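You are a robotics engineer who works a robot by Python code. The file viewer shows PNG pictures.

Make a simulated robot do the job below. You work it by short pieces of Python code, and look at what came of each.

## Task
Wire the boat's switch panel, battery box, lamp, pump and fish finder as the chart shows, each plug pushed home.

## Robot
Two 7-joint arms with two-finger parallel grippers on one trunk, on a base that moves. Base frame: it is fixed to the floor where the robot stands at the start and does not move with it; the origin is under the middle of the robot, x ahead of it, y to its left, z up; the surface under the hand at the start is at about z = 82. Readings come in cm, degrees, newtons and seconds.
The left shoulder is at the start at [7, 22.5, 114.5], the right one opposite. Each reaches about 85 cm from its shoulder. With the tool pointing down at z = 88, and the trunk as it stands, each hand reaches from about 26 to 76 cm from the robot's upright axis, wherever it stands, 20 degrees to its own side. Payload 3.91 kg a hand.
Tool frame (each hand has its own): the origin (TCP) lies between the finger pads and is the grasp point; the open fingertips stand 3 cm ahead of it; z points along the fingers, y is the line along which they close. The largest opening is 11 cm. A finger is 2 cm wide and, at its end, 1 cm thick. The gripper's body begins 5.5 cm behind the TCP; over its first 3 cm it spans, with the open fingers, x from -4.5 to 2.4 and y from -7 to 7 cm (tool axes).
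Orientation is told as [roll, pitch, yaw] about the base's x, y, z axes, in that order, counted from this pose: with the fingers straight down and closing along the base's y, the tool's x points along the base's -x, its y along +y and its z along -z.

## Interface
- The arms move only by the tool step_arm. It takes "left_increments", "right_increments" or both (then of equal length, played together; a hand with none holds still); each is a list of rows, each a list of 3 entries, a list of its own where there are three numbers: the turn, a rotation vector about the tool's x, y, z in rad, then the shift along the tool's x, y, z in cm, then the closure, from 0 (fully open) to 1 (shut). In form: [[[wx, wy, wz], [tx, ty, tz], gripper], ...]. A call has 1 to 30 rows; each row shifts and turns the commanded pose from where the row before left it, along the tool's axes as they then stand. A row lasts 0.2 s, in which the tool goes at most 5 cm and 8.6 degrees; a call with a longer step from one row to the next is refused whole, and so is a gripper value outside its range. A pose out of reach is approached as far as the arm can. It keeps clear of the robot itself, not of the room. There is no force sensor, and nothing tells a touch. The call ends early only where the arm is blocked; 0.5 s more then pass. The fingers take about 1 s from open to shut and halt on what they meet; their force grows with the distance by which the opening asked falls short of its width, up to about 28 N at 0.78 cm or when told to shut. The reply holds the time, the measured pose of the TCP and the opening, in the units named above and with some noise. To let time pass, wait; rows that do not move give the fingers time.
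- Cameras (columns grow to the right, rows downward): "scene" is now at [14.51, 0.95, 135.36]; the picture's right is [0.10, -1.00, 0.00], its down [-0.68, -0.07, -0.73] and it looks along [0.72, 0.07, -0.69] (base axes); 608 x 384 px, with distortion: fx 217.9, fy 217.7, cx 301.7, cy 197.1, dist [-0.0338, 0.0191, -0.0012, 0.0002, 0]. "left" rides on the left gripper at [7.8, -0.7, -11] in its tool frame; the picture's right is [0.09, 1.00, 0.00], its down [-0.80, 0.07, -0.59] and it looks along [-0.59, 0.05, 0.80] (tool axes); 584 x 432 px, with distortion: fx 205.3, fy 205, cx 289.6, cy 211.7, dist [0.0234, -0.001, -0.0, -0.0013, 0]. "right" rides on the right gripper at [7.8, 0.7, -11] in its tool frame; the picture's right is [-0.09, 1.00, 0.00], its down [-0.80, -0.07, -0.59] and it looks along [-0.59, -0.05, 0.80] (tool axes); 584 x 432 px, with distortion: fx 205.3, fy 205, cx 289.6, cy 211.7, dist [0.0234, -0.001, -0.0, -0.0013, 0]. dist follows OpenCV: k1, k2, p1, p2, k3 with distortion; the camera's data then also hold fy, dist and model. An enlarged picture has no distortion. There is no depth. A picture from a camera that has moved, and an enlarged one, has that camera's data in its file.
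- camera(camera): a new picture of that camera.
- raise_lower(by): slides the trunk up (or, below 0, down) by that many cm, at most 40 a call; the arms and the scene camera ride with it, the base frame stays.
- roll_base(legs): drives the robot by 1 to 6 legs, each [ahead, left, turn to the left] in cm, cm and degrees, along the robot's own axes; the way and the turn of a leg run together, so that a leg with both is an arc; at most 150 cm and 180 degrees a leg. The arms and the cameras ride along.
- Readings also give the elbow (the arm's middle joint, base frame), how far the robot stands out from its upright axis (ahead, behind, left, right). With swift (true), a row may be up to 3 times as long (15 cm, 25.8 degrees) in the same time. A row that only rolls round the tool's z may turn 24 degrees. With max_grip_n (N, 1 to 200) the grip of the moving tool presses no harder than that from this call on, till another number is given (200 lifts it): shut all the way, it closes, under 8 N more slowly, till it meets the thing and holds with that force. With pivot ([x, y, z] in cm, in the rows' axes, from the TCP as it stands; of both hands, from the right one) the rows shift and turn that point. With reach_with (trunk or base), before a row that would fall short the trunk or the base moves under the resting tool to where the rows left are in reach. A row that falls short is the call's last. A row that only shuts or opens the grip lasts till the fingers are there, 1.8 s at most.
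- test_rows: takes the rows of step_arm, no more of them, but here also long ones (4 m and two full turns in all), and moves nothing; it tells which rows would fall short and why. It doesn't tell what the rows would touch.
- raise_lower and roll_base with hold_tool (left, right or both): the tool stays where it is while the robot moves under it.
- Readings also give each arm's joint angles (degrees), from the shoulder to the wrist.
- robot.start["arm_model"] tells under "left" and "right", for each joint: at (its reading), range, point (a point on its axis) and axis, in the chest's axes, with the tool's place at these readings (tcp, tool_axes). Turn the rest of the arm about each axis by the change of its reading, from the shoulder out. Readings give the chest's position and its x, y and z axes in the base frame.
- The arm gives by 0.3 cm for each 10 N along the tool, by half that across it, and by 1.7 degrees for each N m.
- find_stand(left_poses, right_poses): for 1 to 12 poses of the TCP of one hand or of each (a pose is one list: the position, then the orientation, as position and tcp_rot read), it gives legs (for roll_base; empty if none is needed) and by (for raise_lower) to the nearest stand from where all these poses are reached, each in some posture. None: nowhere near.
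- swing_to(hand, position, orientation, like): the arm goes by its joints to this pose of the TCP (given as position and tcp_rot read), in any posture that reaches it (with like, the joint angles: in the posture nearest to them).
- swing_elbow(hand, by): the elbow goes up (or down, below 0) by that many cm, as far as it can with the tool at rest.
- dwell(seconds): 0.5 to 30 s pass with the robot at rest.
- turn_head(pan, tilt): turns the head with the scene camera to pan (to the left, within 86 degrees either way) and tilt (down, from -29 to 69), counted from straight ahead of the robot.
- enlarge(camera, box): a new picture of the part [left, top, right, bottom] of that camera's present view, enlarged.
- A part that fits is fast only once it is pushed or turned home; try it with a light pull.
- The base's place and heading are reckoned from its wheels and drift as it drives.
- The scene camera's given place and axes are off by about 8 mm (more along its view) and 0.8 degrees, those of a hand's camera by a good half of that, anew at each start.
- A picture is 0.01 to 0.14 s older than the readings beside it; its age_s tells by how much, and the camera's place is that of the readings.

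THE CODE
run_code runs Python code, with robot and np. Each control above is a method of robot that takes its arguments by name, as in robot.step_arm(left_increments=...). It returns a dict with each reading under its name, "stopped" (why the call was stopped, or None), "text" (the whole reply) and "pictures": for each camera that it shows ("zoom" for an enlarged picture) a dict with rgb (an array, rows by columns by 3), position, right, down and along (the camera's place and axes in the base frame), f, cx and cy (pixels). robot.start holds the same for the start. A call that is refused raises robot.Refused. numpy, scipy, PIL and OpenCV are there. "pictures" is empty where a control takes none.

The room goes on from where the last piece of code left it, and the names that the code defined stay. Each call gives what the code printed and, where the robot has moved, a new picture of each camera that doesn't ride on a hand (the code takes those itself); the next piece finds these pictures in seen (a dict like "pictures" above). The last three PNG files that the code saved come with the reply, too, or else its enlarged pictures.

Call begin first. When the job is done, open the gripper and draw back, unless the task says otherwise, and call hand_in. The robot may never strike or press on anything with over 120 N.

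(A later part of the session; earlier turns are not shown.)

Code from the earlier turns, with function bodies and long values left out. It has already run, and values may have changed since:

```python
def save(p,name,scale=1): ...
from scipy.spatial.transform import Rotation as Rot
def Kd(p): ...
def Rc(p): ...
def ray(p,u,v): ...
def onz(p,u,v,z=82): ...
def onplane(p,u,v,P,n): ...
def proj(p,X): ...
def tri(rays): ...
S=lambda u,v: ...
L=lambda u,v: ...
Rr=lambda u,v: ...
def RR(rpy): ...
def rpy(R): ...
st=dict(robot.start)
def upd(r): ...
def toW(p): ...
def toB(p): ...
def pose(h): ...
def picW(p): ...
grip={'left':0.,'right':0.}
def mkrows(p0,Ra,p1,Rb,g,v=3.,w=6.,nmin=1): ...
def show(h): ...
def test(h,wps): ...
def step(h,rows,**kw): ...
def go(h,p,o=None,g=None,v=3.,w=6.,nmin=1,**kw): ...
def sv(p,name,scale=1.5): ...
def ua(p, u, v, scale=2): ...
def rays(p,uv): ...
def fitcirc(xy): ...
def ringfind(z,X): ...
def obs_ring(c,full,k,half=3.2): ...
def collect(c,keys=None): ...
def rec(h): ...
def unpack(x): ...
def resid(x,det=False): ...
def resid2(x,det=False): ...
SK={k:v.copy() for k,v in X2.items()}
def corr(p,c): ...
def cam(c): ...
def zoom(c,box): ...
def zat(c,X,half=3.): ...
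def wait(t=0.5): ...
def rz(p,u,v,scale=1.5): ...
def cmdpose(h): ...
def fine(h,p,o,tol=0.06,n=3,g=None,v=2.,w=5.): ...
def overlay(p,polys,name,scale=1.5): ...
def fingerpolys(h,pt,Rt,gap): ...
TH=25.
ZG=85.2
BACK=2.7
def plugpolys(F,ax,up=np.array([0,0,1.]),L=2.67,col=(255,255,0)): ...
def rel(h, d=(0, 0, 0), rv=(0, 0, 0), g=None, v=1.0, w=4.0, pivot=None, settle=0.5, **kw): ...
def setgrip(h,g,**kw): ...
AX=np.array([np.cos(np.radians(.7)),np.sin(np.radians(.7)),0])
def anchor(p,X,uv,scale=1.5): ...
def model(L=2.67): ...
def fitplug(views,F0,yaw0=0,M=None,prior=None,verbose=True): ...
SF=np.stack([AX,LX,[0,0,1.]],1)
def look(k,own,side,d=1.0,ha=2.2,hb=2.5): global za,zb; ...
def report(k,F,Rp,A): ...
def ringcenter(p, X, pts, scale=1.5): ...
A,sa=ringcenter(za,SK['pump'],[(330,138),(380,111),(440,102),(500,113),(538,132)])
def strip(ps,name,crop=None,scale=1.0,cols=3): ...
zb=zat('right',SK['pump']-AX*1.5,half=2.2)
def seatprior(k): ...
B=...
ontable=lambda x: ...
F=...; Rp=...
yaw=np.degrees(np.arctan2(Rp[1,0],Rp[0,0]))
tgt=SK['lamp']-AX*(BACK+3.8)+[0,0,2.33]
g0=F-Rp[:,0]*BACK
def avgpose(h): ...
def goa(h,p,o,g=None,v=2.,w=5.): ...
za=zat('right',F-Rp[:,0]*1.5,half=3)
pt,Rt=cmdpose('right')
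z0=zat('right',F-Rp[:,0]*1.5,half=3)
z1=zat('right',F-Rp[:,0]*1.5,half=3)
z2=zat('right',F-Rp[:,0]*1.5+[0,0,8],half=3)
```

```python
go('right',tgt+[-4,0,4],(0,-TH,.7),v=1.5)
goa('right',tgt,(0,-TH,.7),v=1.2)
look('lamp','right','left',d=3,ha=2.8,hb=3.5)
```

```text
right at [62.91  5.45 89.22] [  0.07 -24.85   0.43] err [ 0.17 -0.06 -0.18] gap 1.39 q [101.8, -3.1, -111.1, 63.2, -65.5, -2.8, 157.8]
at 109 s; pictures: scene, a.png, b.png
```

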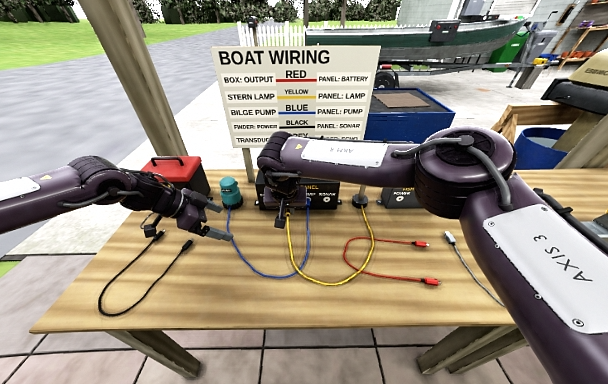

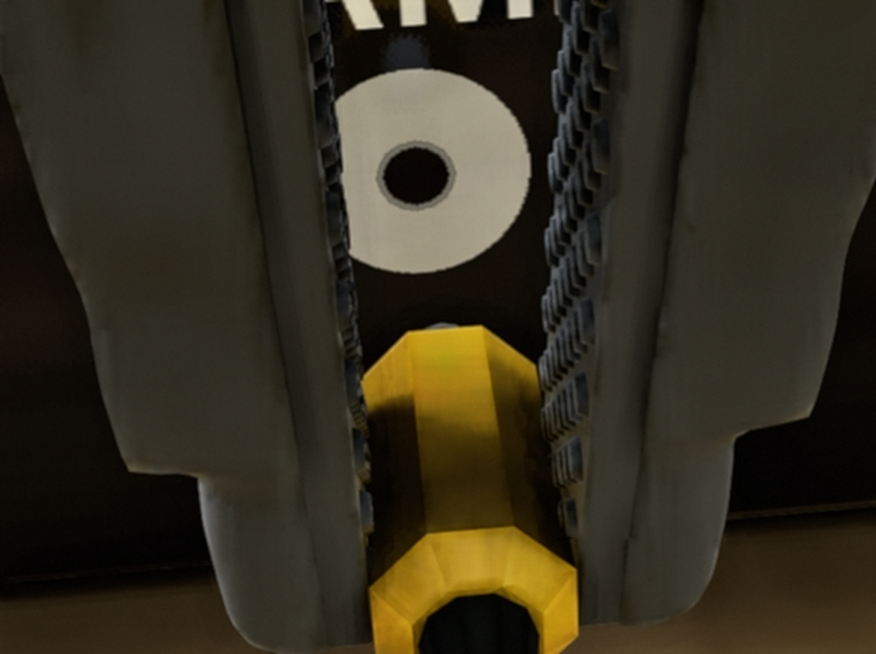

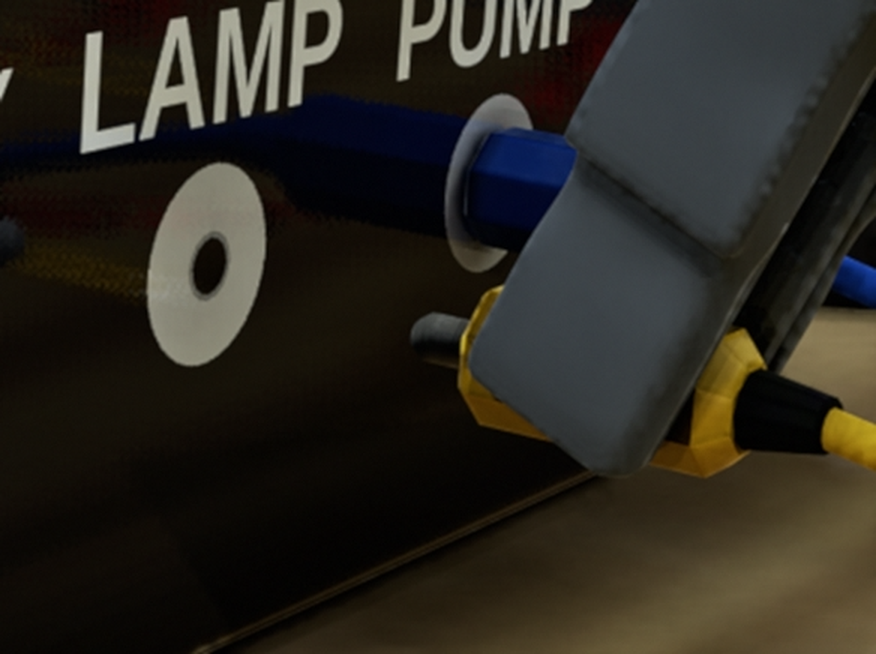

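```python
def measure(k,ha,hb,pa,pb,M=None,d0=2.):
    global A,B,F,Rp
    A,sa=anchor(za,SK[k],ha) if np.ndim(ha)==1 else ringcenter(za,SK[k],ha)
    B,sb=anchor(zb,SK[k],hb) if np.ndim(hb)==1 else ringcenter(zb,SK[k],hb)
    F,Rp=fitplug([(A,pa),(B,pb)],SK[k]-AX*d0,M=M)
    return report(k,F,Rp,A)
e=measure('lamp',(416,176),(210,266),dict(FTL=(408,331),FTR=(484,325),FUL=(362,378),RTL=(428,533),RTR=(516,527),RUR=(577,570),RUL=(370,588)),
  dict(FTL=(485,291),FUL=(461,339),FLL=(458,388),FBL=(478,425),RBL=(704,477),RLL=(691,447),tip=(416,336)))
rel('right',SF@[-e[0]-0.35,-e[1],-e[2]],v=0.6)
look('lamp','right','left')
```

```text
face [65.53  5.47 86.79] rpy [-0.44  0.39  0.65] FTL:0.01 FTR:0.00 FUL:0.04 RTL:0.00 RTR:0.02 RUR:0.03 RUL:0.01 FTL:0.02 FUL:0.02 FLL:0.07 FBL:0.01 RBL:0.03 RLL:0.06 tip:0.02
tip rel socket [-2.71 -0.08 -0.28] face in tool [-1.28  0.    3.29]
at 111 s; pictures: scene, a.png, b.png
```

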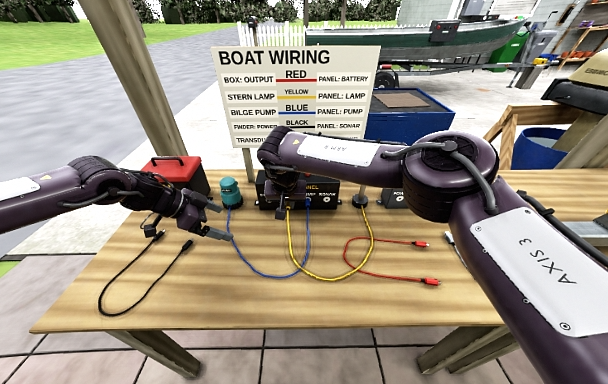

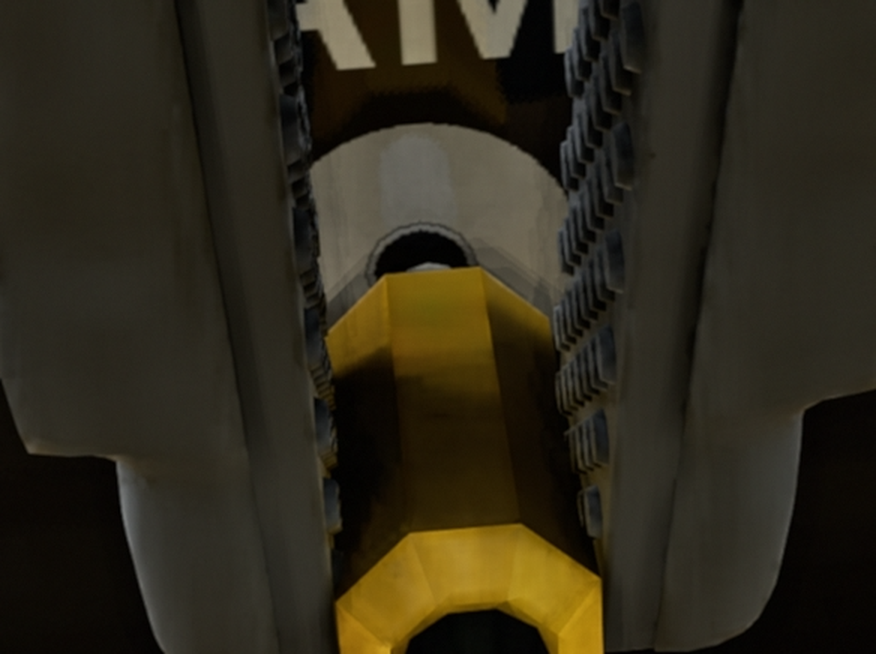

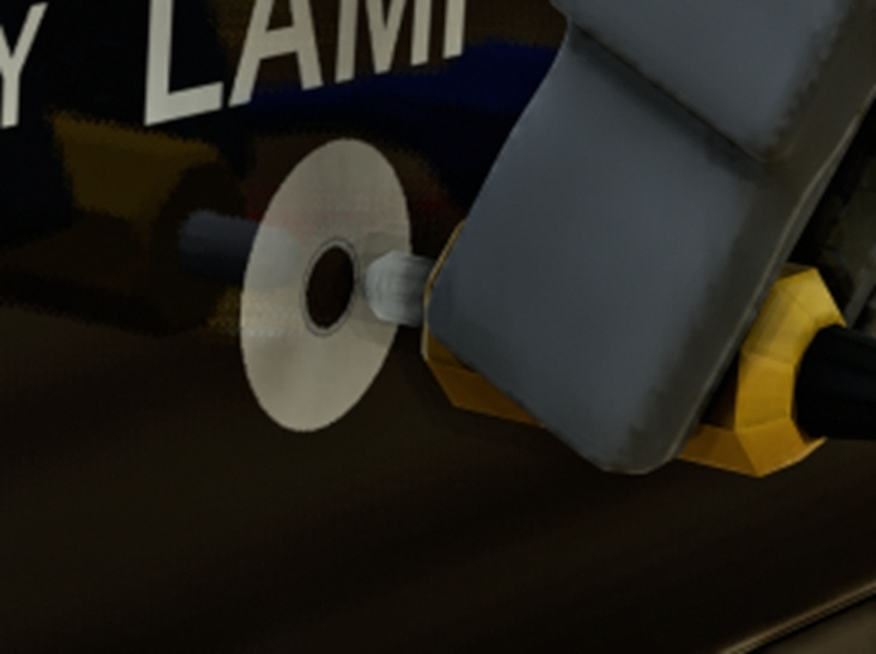

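```python
e=measure('lamp',(421,268),(330,287),dict(FTL=(387,274),FTR=(480,266),FUL=(328,334),RTL=(411,532),RTR=(522,523),RUR=(601,577),RUL=(337,603)),
  dict(FUL=(427,283),FLL=(424,355),FBL=(453,405),RBL=(758,476),RLL=(735,428),tip=(372,284)))
rel('right',SF@[0.1,-e[1],-e[2]],v=0.3)
z0=zat('left',SK['lamp']-AX*1,half=2.5); z1=zat('right',SK['lamp']-AX*1,half=2.2)
rel('right',SF@[-e[0]+0.4,0,0],v=0.2); show('right')
z2=zat('left',SK['lamp']-AX*1,half=2.5); z3=zat('right',SK['lamp']-AX*1,half=2.2)
strip([z0,z1,z2,z3],'a.png',cols=2,scale=0.9)
```

```text
face [67.83  5.56 87.17] rpy [ 1.   -0.19  0.86] FTL:0.02 FTR:0.00 FUL:0.05 RTL:0.01 RTR:0.02 RUR:0.02 RUL:0.02 FUL:0.04 FLL:0.05 FBL:0.02 RBL:0.02 RLL:0.03 tip:0.02
tip rel socket [-0.4  -0.02  0.11] face in tool [-1.39  0.02  3.42]
right [66.02  5.55 89.49] [  0.  -24.6   0.4] gap 1.39 q [100.1, -8.0, -112.7, 50.4, -64.8, 1.3, 151.4] elb [ 35.89 -16.12 118.51]
at 113 s; pictures: scene, a.png
```

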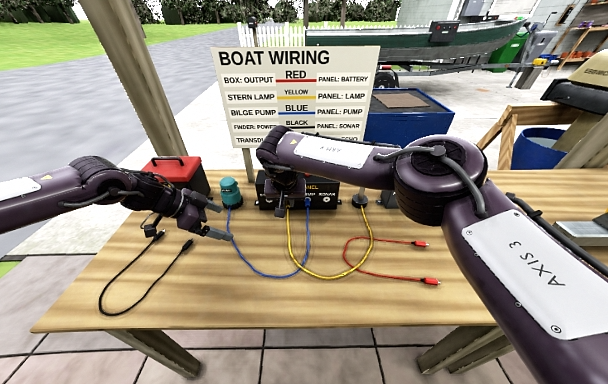

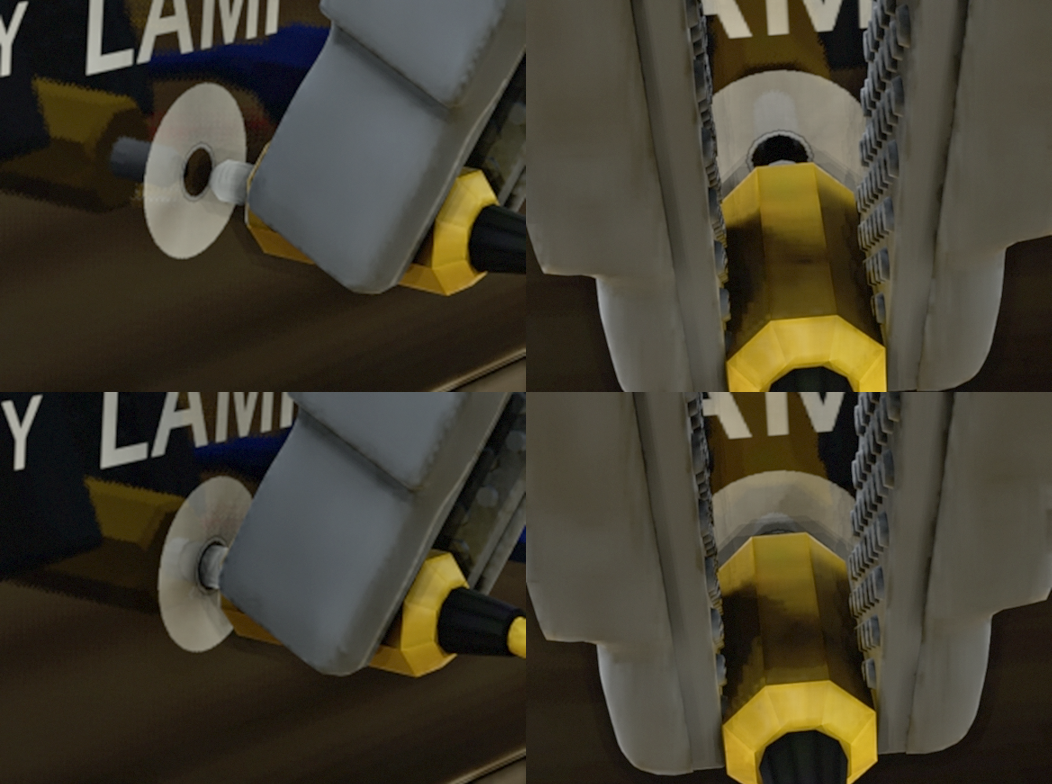

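```python
def home(k,h,side,steps=(0.75,0.3,-0.85)):
    seq=[]
    for d in steps:
        rel(h,SF@[d,0,0],v=0.15); p,R=pose(h); print(d,p,rpy(R))
        seq.append(zat(side,SK[k]-AX*0.5,half=1.8))
    strip(seq,'a.png',crop=(120,50,470,390),scale=1.15)
home('lamp','right','left')
```

```text
0.75 [66.5   5.54 89.45] [  0.  -24.6   0.4]
0.3 [66.52  5.55 89.47] [ -0.1 -24.2   0.6]
-0.85 [66.47  5.55 89.41] [ -0.1 -25.2   0.2]
at 118 s; pictures: scene, a.png
```

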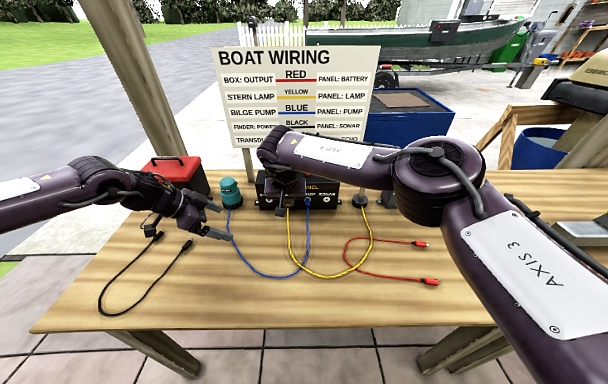

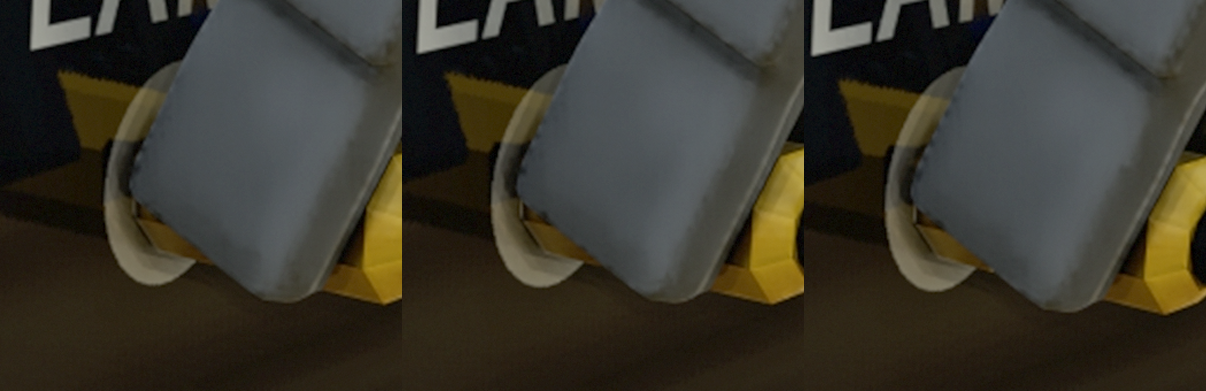

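```python
def release(h,pre=(0.6,-0.38)):
    for d in pre: rel(h,SF@[d,0,0],v=0.2,settle=0)
    wait(); setgrip(h,0.72)
    rel(h,(-1.5,0,4.5),v=1)
release('right')
go('right',(54,-14,99),(0,-25,10))
zb=zat('left',SK['lamp']-AX*1.5,half=2.2); sv(zb,'b.png')
sc=zoom('scene',[200,170,480,330]); sv(sc,'a.png',1.6)
```

```text
right gap 3.06
at 126 s; pictures: scene, b.png, a.png
```

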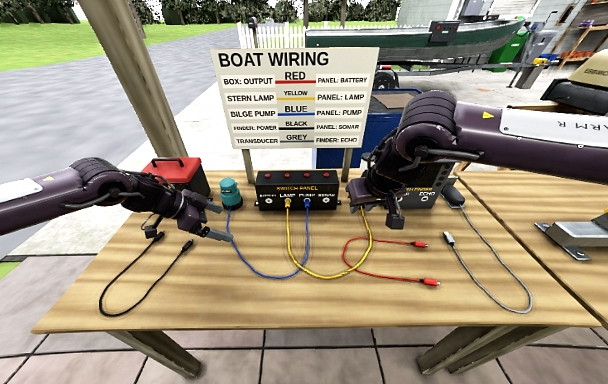

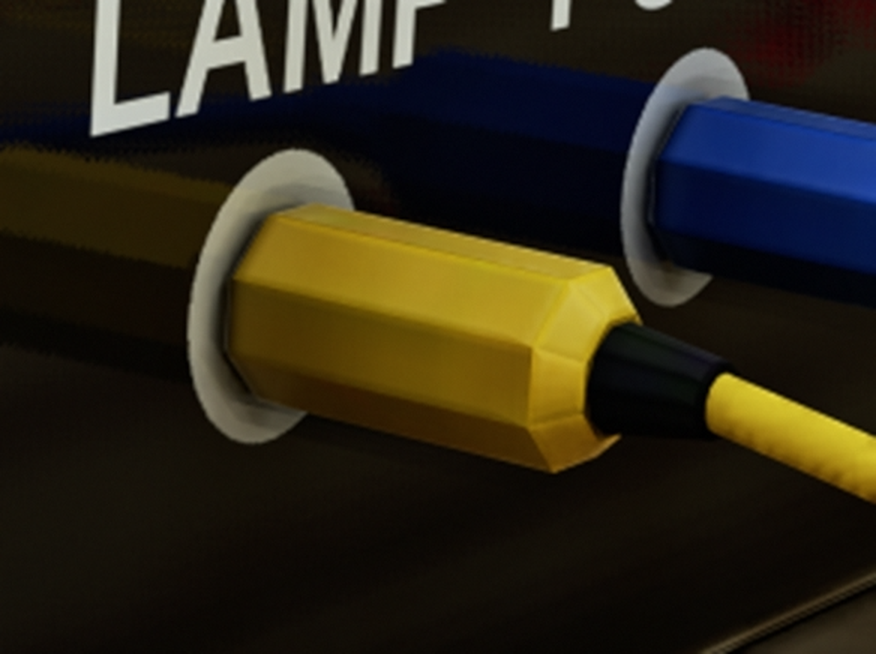

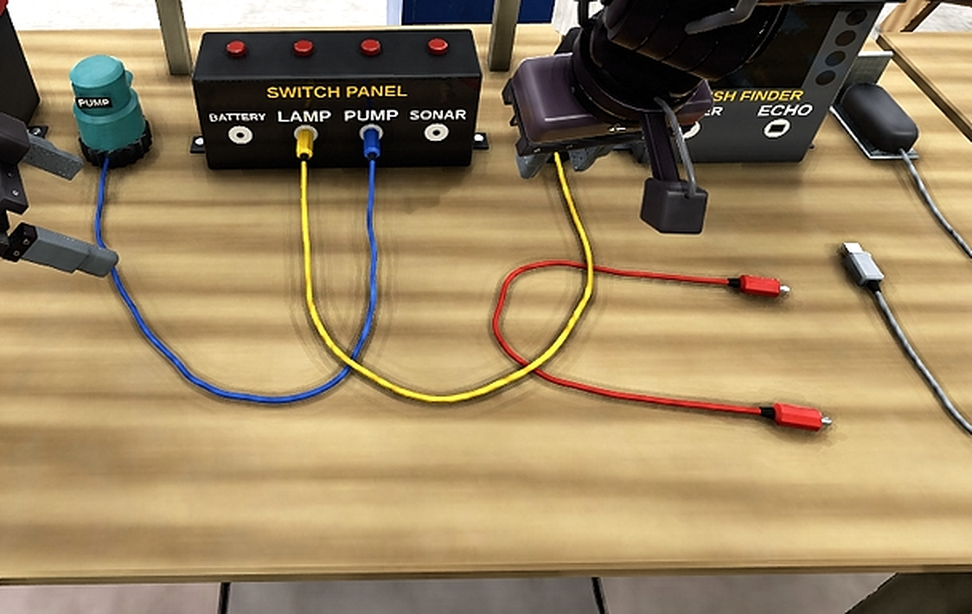

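```python
go('left',(53,28,96),(0,-30,-35),g=0.7); go('left',(51,35.5,92),(0,-25,-20)); wait(); show('left')
sv(cam('left'),'a.png')
za=zat('left',(54.3,34.6,82.8),half=3.4)
def svg(p,name,gam=0.6,scale=1.5):
    q=dict(p); q['rgb']=(255*(p['rgb']/255.)**gam).astype(np.uint8); sv(q,name,scale)
svg(za,'b.png')
```

```text
left [51.15 35.68 91.85] [ -0.4 -25.1 -20.2] gap 3.28 q [118.8, 78.1, -119.4, 109.4, -62.2, 0.7, 100.8] elb [ 14.73  51.86 117.17]
at 130 s; pictures: scene, a.png, b.png
```

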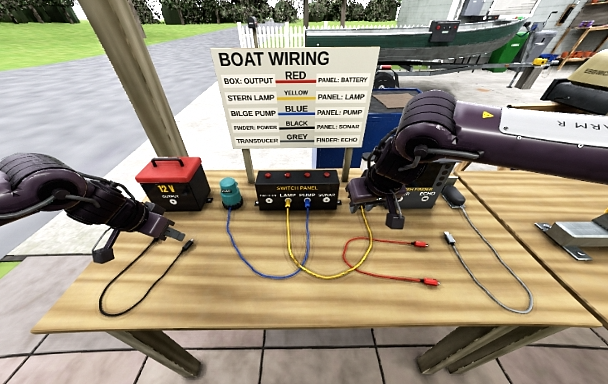

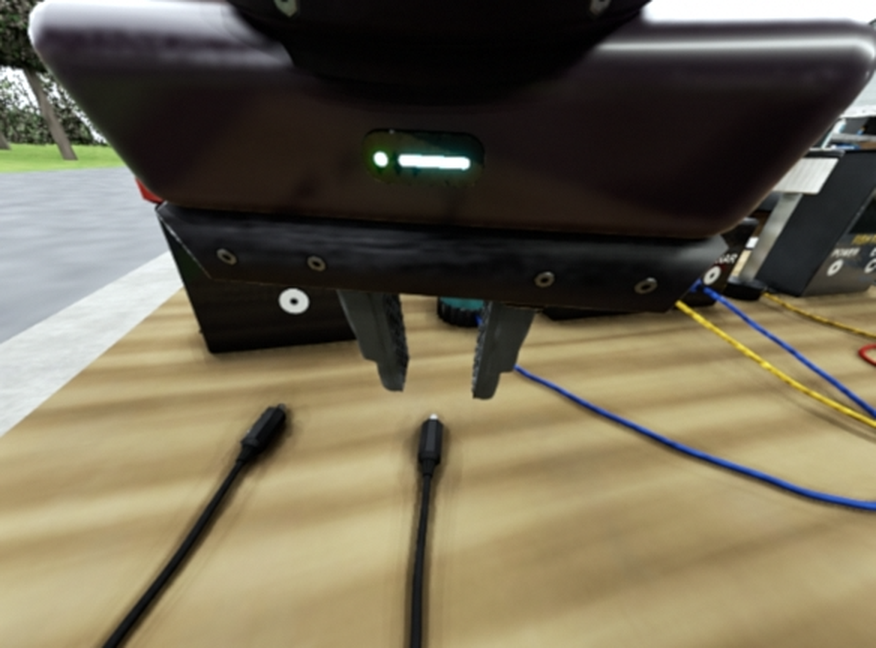

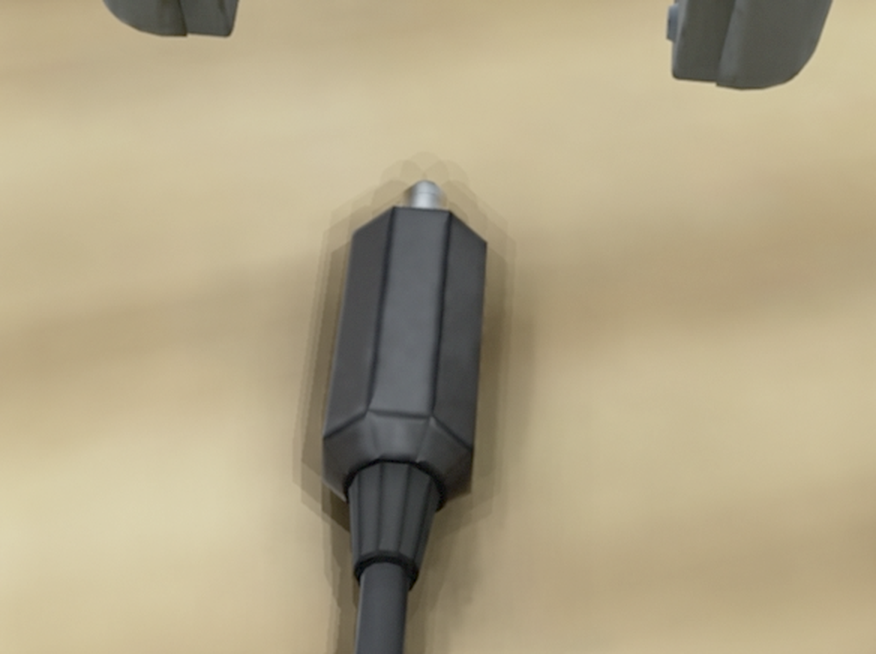

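```python
F,Rp=fitplug([(za,dict(FTL=(394,207),FTR=(449,210),FUL=(353,235),FUR=(487,243),RTL=(367,411),RTR=(432,416),RUL=(323,438),RUR=(473,448)))],np.array([55,34,82.8]),-20,prior=ontable)
yaw=np.degrees(np.arctan2(Rp[1,0],Rp[0,0])); g0=F-Rp[:,0]*2.75; g0[2]=ZG
def polylen(p,pts):
    Q=np.array([onz(p,*uv,82.3) for uv in pts]); return np.linalg.norm(np.diff(Q,axis=0),axis=1).sum()
print('black',polylen(cam('scene'),[(154,241),(135,261),(115,280),(103,293),(99,304),(102,313),(110,316),(125,313),(140,303),(155,283),(170,268),(183,251)]))
print('red',polylen(sc,[(u/1.6,v/1.6) for u,v in [(728,282),(600,270),(550,263),(515,272),(498,310),(500,345),(540,374),(620,396),(760,411)]]))
tgt=SK['sonar']-AX*(BACK+3.8)+[0,0,2.33]
go('right',(45,-35,102),(0,-25,20),g=0)
print(test('left',[(g0,(0,-TH,yaw)),((48,38,110),(0,-TH,-20)),((45,38,135),(0,-TH,-20)),((44,-12,135),(0,-TH,-20)),((48,0,110),(0,-TH,-20)),(tgt+[-4,0,4],(0,-TH,.7)),(tgt,(0,-TH,.7)),(tgt+AX*5,(0,-TH,.7))]))
```

```text
face [55.28 34.54 82.76] rpy [ -0.86   0.12 -18.54] FTL:0.02 FTR:0.01 FUL:0.02 FUR:0.03 RTL:0.00 RTR:0.01 RUL:0.02 RUR:0.04
black 47.53645973654572
red 47.525889105374226
left hand would fall short: row 5, 6, 7, 8, 9, 10, 12 (row 5: joint 1, 5 at its end (1 is at the shoulder); short by 3.6 cm and 0.0 degrees; another posture of the arm reaches the last pose; with reach_with the robot looks for a place from which the rows are in reach)
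at 132 s; pictures: scene
```

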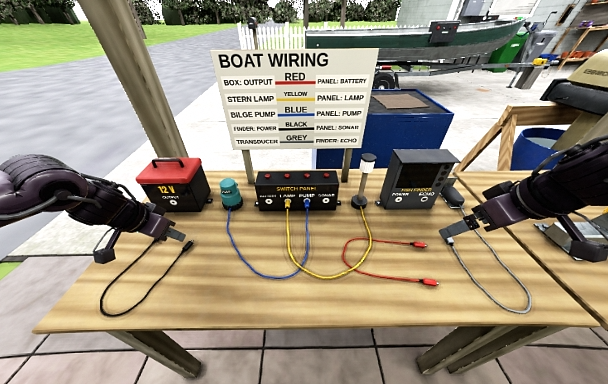

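```python
print(test('left',[(g0,(0,-TH,yaw)),((48,38,110),(0,-TH,-20)),((45,-14,110),(0,-TH,-25)),((48,0,105),(0,-TH,-20)),(tgt+[-4,0,4],(0,-TH,.7)),(tgt,(0,-TH,.7)),(tgt+AX*5,(0,-TH,.7))]))
r=upd(robot.turn_head(pan=0,tilt=-29)); sv(cam('scene'),'a.png',1.3)
r=upd(robot.turn_head(pan=0,tilt=40))
```

```text
every row is in reach
at 135 s; pictures: scene, a.png
```

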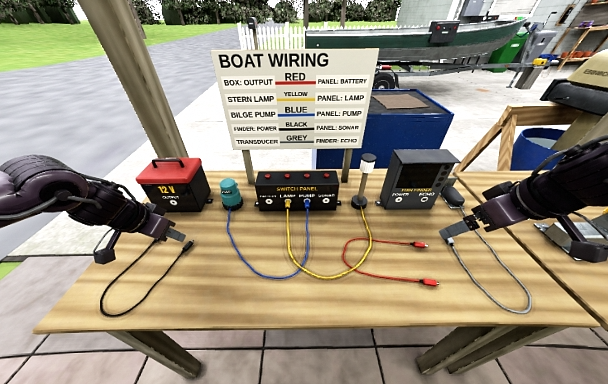

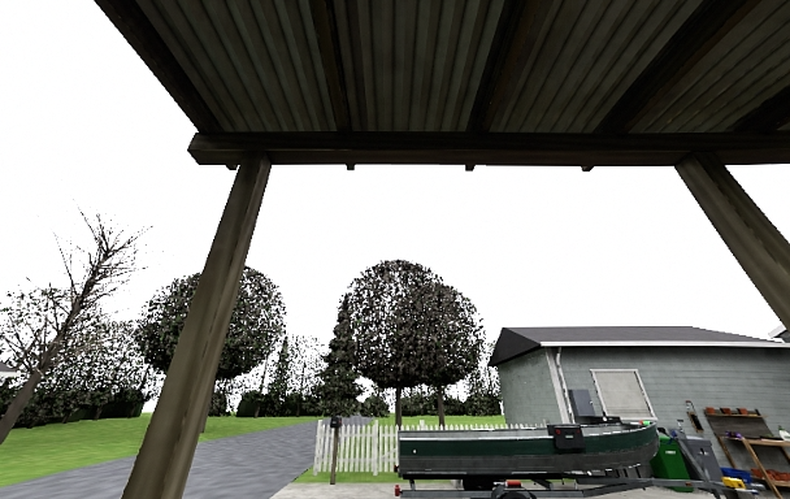

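```python
def pregrasp(h,F,Rp,back=2.75,g=0.72):
    yaw=np.degrees(np.arctan2(Rp[1,0],Rp[0,0])); g0=F-Rp[:,0]*back; g0[2]=ZG
    goa(h,g0+[0,0,2.0],(0,-TH,yaw),g=g)
    p0,_=avgpose(h); d=g0-p0
    rel(h,d,v=0.6); print('at',avgpose(h)[0]-g0)
    z=zat(h,F-Rp[:,0]*1.5,half=3); q=dict(z); q['rgb']=(255*(z['rgb']/255.)**.65).astype(np.uint8)
    overlay(q,plugpolys(F,Rp[:,0]),'a.png',scale=1.2)
pregrasp('left',F,Rp)
```

```text
left at [52.57 35.39 87.11] [  0.16 -24.93 -18.45] err [-0.11 -0.02 -0.09] gap 3.09 q [110.9, 74.5, -121.5, 105.8, -53.2, -3.1, 101.4]
at [-0.08  0.21  0.01]
at 139 s; pictures: scene, a.png
```

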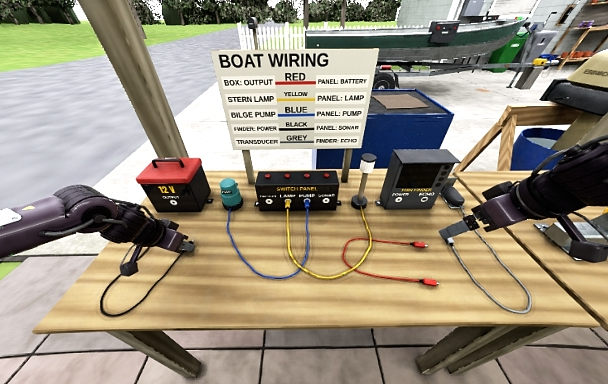

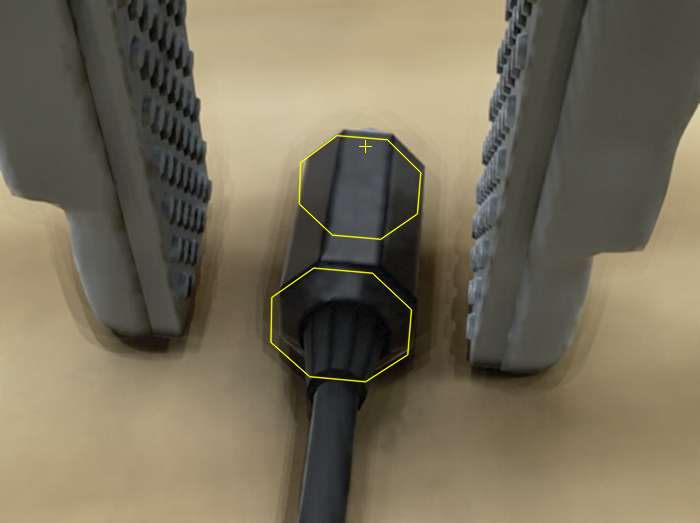

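```python
rel('left',-0.22*Rp[:,1]); setgrip('left',1.0)
rel('left',(0,0,5),v=1.2)
go('left',(50,40,110),(0,-TH,-20),v=1.5); wait()
s0=cam('scene')
for i in range(4):
    r=upd(robot.raise_lower(by=7)); 
wait(2); show('left'); print(st['trunk travel left (down, up)'])
strip([s0],'a.png',cols=1)
```

```text
left gap 1.38
  off by [0.15 0.38 0.13] 0.1
clock: 146.8
left_position: [56.75, 35.4, 110.13]
left_tcp_rot: [0.1, -25.0, -8.0]
left_finger_gap: 1.38
left_joint angles: [152.2, 72.0, -127.3, 98.2, -84.6, 18.4, 95.4]
left_elbow: [18.42, 37.95, 12
left [ 50.11  40.32 138.08] [  0.1 -25.1 -20. ] gap 1.38 q [153.8, 71.7, -129.3, 98.4, -84.0, 18.9, 95.5] elb [ 13.05  50.9  151.57]
[-92.0, 2.0]
at 155 s; pictures: scene, a.png
```

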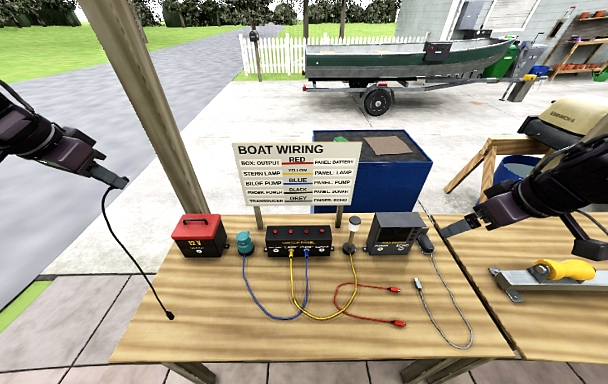

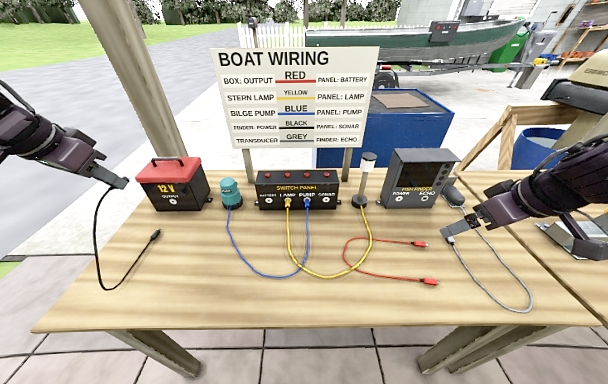

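```python
sc=zoom('scene',[130,270,220,340]); sv(sc,'a.png',1)
go('right',(42,-32,122),(0,-30,60)); wait()
b=cam('right'); sv(b,'b.png'); a=cam('left'); sv(a,'c.png')
```

```text
off by [-0.11  0.54 -0.1 ] 0.3
clock: 161.9
left_position: [56.73, 35.33, 138.09]
left_tcp_rot: [0.1, -25.1, -7.9]
left_finger_gap: 1.38
left_joint angles: [153.8, 71.6, -129.3, 98.4, -84.0, 18.9, 95.5]
left_elbow: [18.27, 37.9, 15
at 163 s; pictures: scene, a.png, b.png, c.png
```

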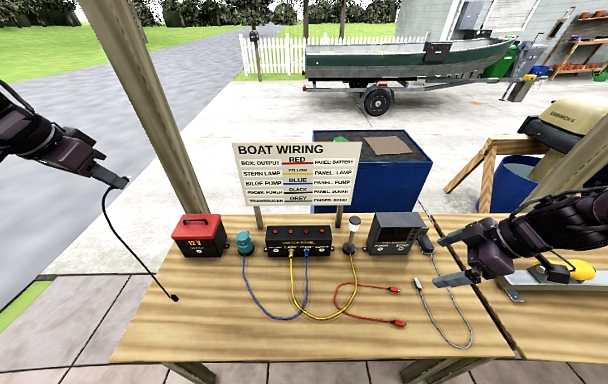

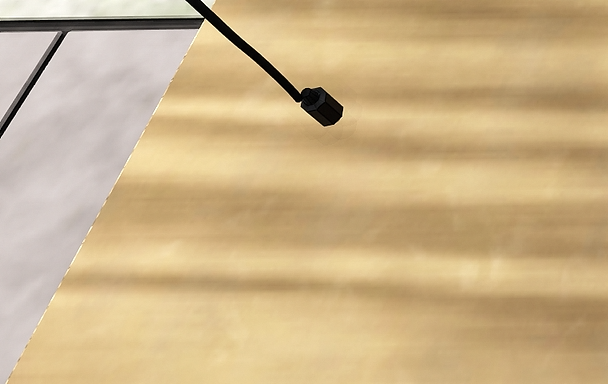

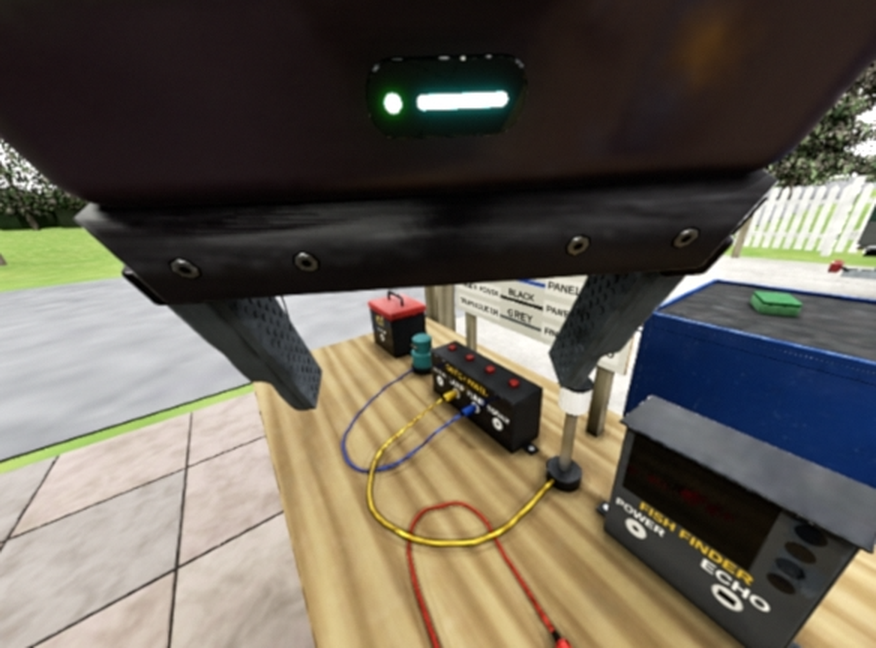

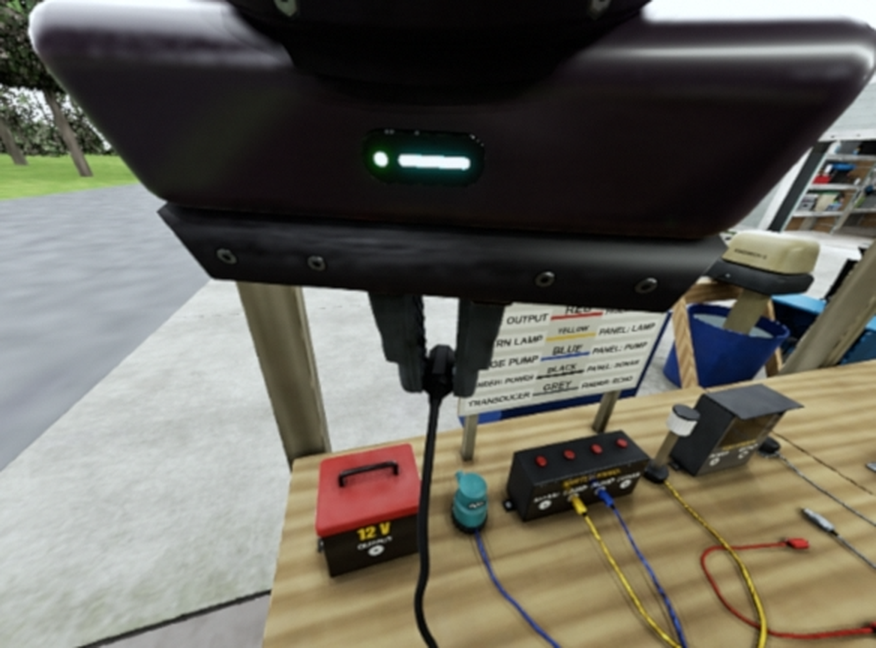

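```python
def smooth(h,p,o,T=5.2):
    p0,Ra=avgpose(h); Rb=RR(o); p=np.array(p,float); n=int(round(T/0.2))
    rv=Rot.from_matrix(Ra.T@Rb).as_rotvec(); s=0.5-0.5*np.cos(np.pi*np.arange(n+1)/n)
    rows=[]
    for i in range(n):
        R=Ra@Rot.from_rotvec(rv*s[i]).as_matrix(); ds=s[i+1]-s[i]
        rows.append([list(map(float,rv*ds)),list(map(float,R.T@((p-p0)*ds))),float(grip[h])])
    return step(h,rows)
go('right',(42,-42,126),(0,-30,50))
smooth('left',(45,-11,138),(0,-TH,-25),T=6); wait(20); show('left')
seq=[]
for i in range(3):
    seq.append(zoom('scene',[240,250,400,370])); wait(0.5)
strip(seq,'a.png',scale=0.7)
sv(cam('right'),'b.png')
```

```text
left [ 44.99 -10.93 137.97] [  0.2 -25.2 -25. ] gap 1.38 q [138.0, 2.7, -102.1, 96.8, -65.2, 22.1, 165.7] elb [ 27.71  22.08 164.71]
at 197 s; pictures: scene, a.png, b.png
```

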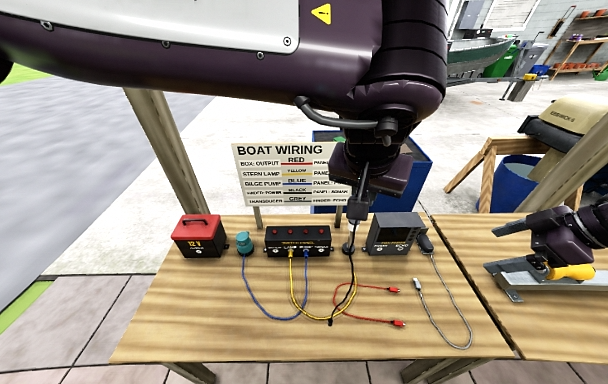

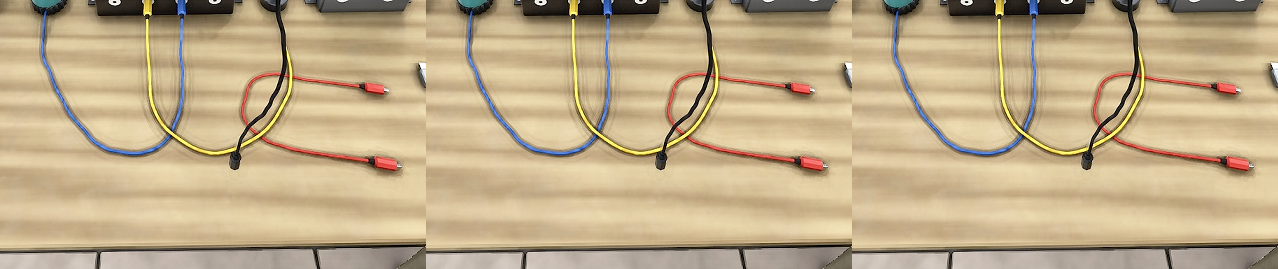

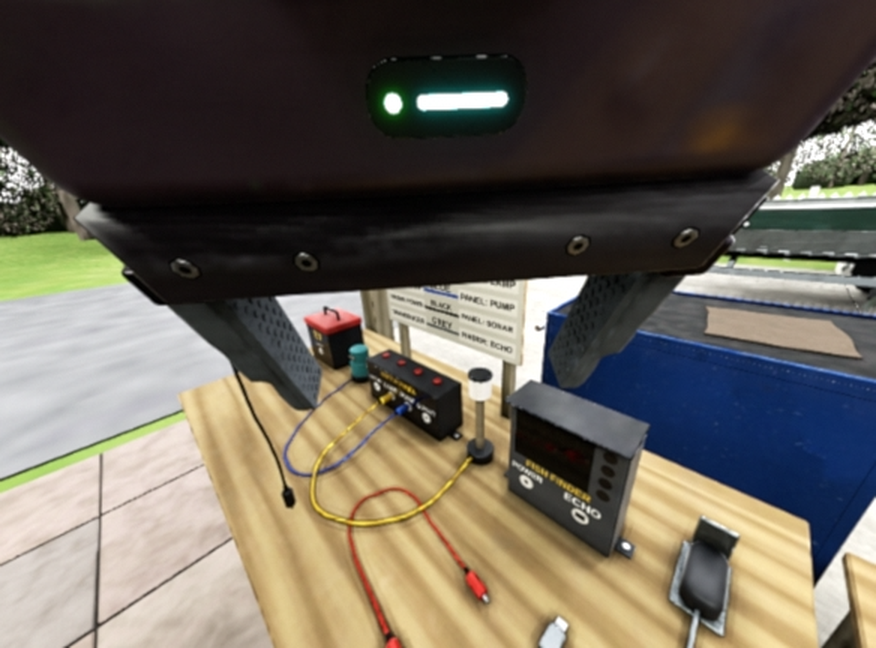

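```python
b=cam('right'); s_=cam('scene')
Xp,e=tri([rz(b,288,497),ray(s_,330,322)]); print(Xp,e)
p0,_=avgpose('left')
d=np.array([37.5,-14,0])-Xp; d[2]=0
smooth('left',p0+d,(0,-TH,-30),T=4); wait(5); show('left')
drop=Xp[2]-2.5-82-1.0; print('drop',drop)
rel('left',(0,0,-max(drop,0)),v=0.5)
rel('left',(0,7,-6),v=0.5); wait(1)
sv(zoom('scene',[240,250,400,370]),'a.png',1); sv(cam('right'),'b.png')
```

```text
[40.5  -8.82 90.63] [0.55, 0.55]
left [ 41.99 -16.1  138.04] [ -0.1 -24.8 -30.1] gap 1.38 q [138.5, -4.2, -99.3, 92.9, -63.9, 23.6, 165.9] elb [ 27.23  18.46 164.53]
drop 5.1285826354503286
at 216 s; pictures: scene, a.png, b.png
```

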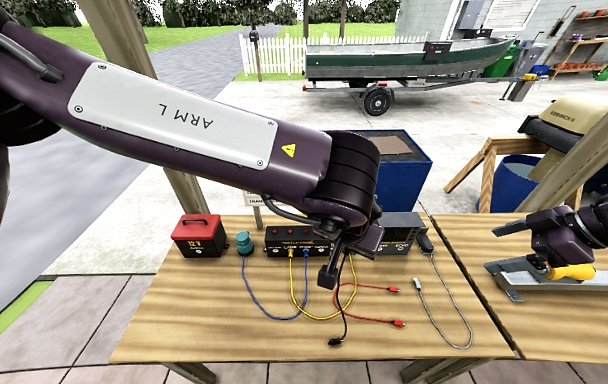

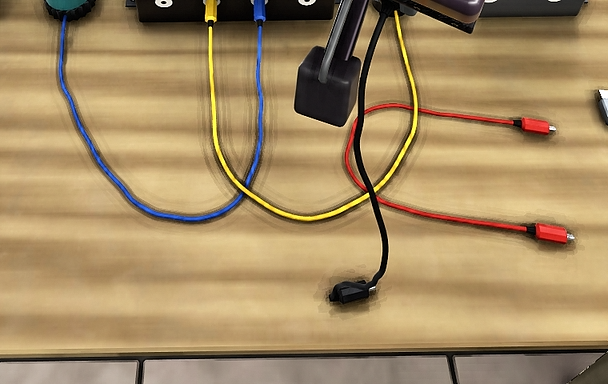

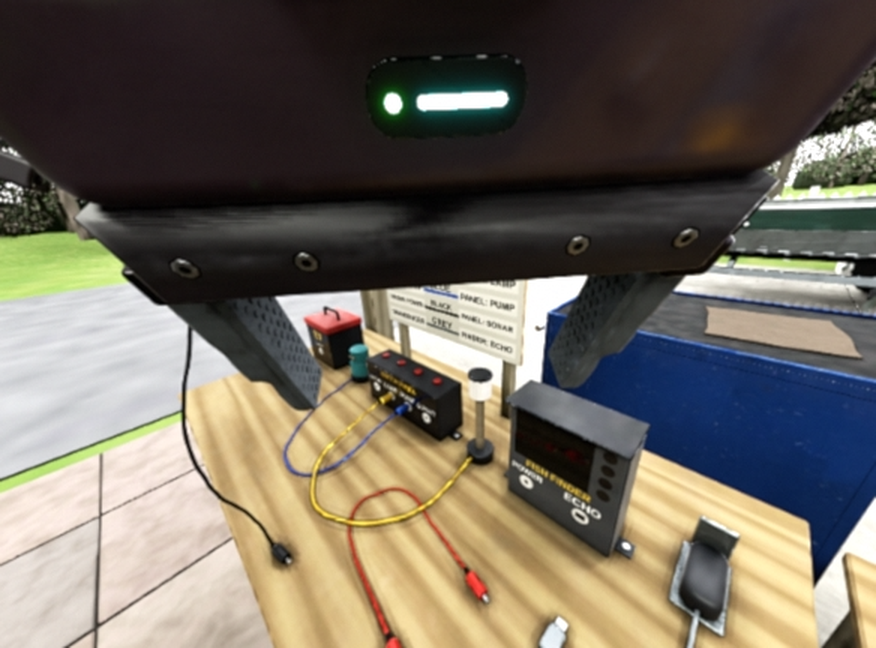

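```python
for d in [(2,6,0),(3,5,0),(4,0,0),(3,-2,0)]:
    rel('left',d,rv=(0,0,4),v=1,settle=0)
    r=upd(robot.raise_lower(by=-7))
wait(1); show('left'); show('right')
sv(zoom('scene',[200,200,480,350]),'a.png',1.3)
```

```text
left [53.8  -0.11 98.74] [ -0.1 -24.7 -14.1] gap 1.38 q [126.5, 13.2, -117.4, 99.8, -57.8, 8.2, 163.6] elb [ 31.47  27.96 131.4 ]
right [ 42.03 -42.2   97.86] [ -0.1 -30.6  49.8] gap 10.98 q [123.8, 98.8, -106.2, 107.2, -83.6, 19.6, 53.5] elb [  5.28 -51.93 112.4 ]
at 228 s; pictures: scene, a.png
```

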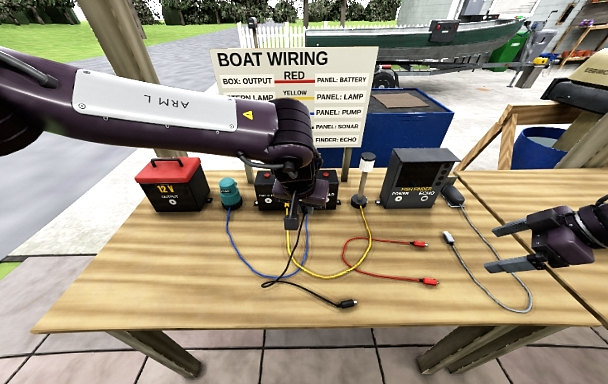

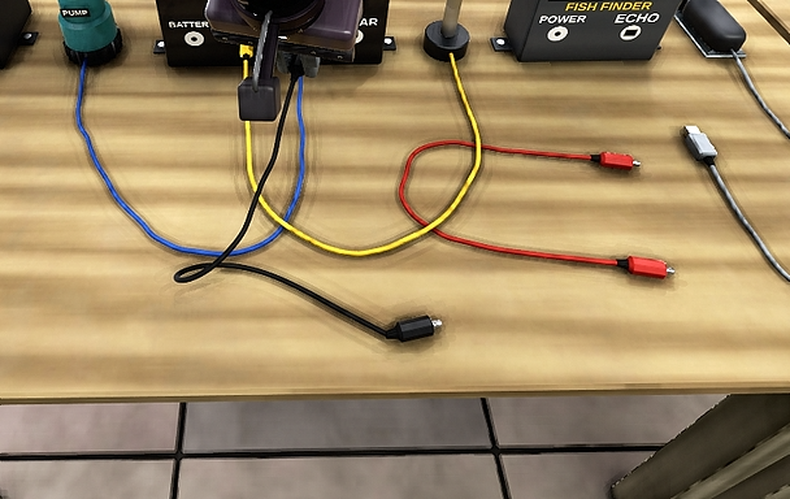

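```python
go('right',(52,-30,96),(0,-35,60)); go('right',(56,-26,92),(0,-40,65)); show('right')
tgt=SK['sonar']-AX*(BACK+3.8)+[0,0,2.33]
go('left',tgt+[-3,0,4],(0,-TH,.7),v=1.2)
goa('left',tgt,(0,-TH,.7),v=1.2)
def look(k,own,side,d=1.0,ha=2.2,hb=2.5,gam=0.6):
    global za,zb
    za=zat(own,SK[k]-AX*d,half=ha); svg(za,'a.png',gam)
    zb=zat(side,SK[k]-AX*d,half=hb); svg(zb,'b.png',gam)
look('sonar','left','right',d=3,ha=2.8,hb=3.5)
```

```text
right [ 55.96 -25.89  92.1 ] [ -0.4 -40.5  65.3] gap 10.98 q [105.1, 67.5, -113.0, 95.7, -45.0, 26.9, 62.3] elb [ 20.03 -49.09 117.23]
left at [62.89 -7.31 89.26] [ -0.06 -25.06   0.53] err [-0.01 -0.03 -0.11] gap 1.38 q [101.9, -8.6, -112.4, 57.5, -65.8, -0.8, 159.2]
at 236 s; pictures: scene, a.png, b.png
```

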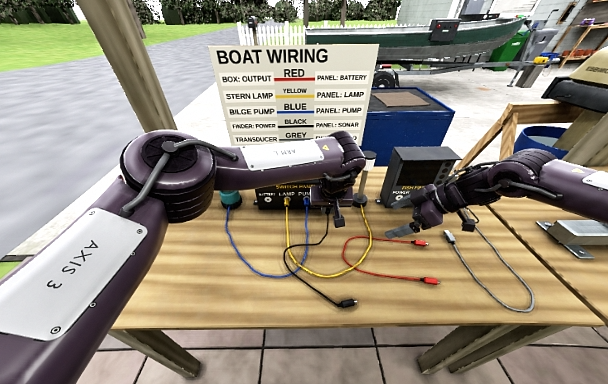

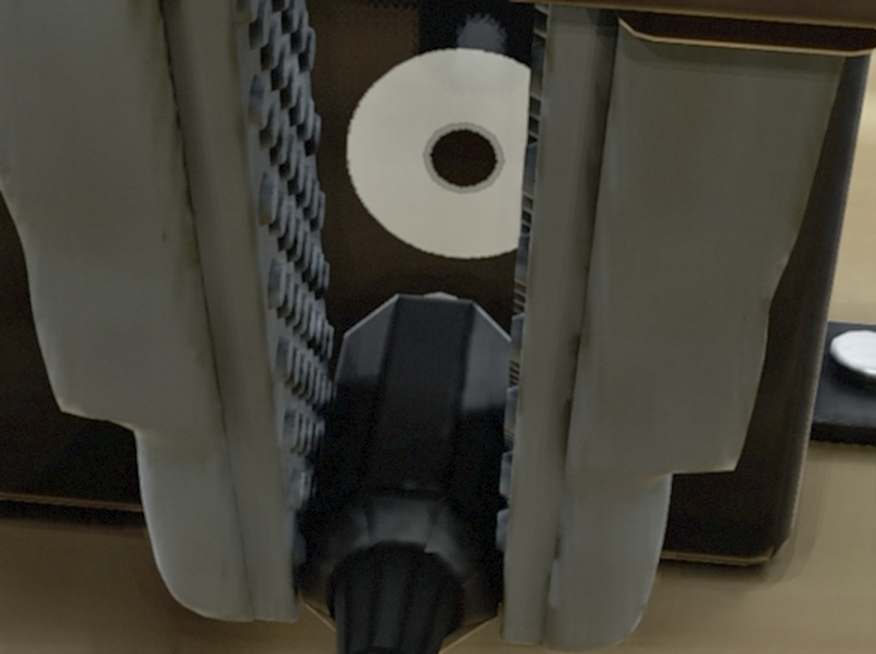

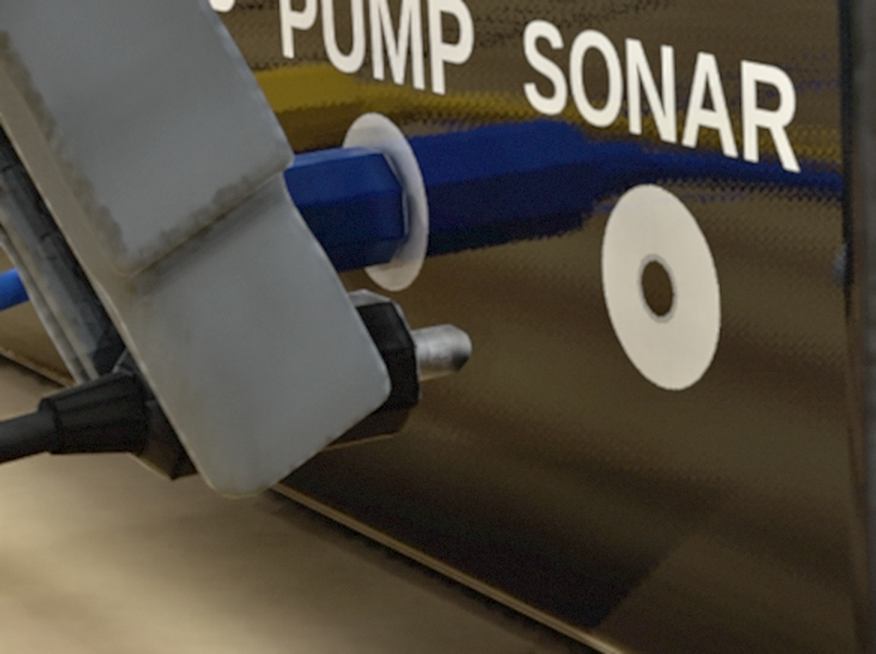

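```python
e=measure('sonar',(464,157),(658,288),dict(FTL=(398,294),FTR=(474,300),FUL=(344,336),RTL=(368,491),RTR=(448,497)),
  dict(FTL=(363,290),FTR=(390,299),FUR=(414,338),FLR=(419,399),FBR=(402,432),RBR=(173,479),tip=(464,347)))
rel('left',SF@[-e[0]-0.35,-e[1],-e[2]],v=0.6); show('left')
look('sonar','left','right')
```

```text
face [65.81 -7.26 86.84] rpy [-2.74 -0.06  0.5 ] FTL:0.01 FTR:0.02 FUL:0.03 RTL:0.05 RTR:0.03 FTL:0.01 FTR:0.03 FUR:0.05 FLR:0.01 FBR:0.02 RBR:0.04 tip:0.03
tip rel socket [-2.59 -0.02 -0.2 ] face in tool [-1.7  -0.03  3.37]
left [65.29 -7.24 89.41] [ -0.1 -25.2   0.5] gap 1.38 q [100.2, -11.3, -112.0, 48.5, -66.1, 0.9, 153.4] elb [ 36.01  15.23 118.03]
at 237 s; pictures: scene, a.png, b.png
```

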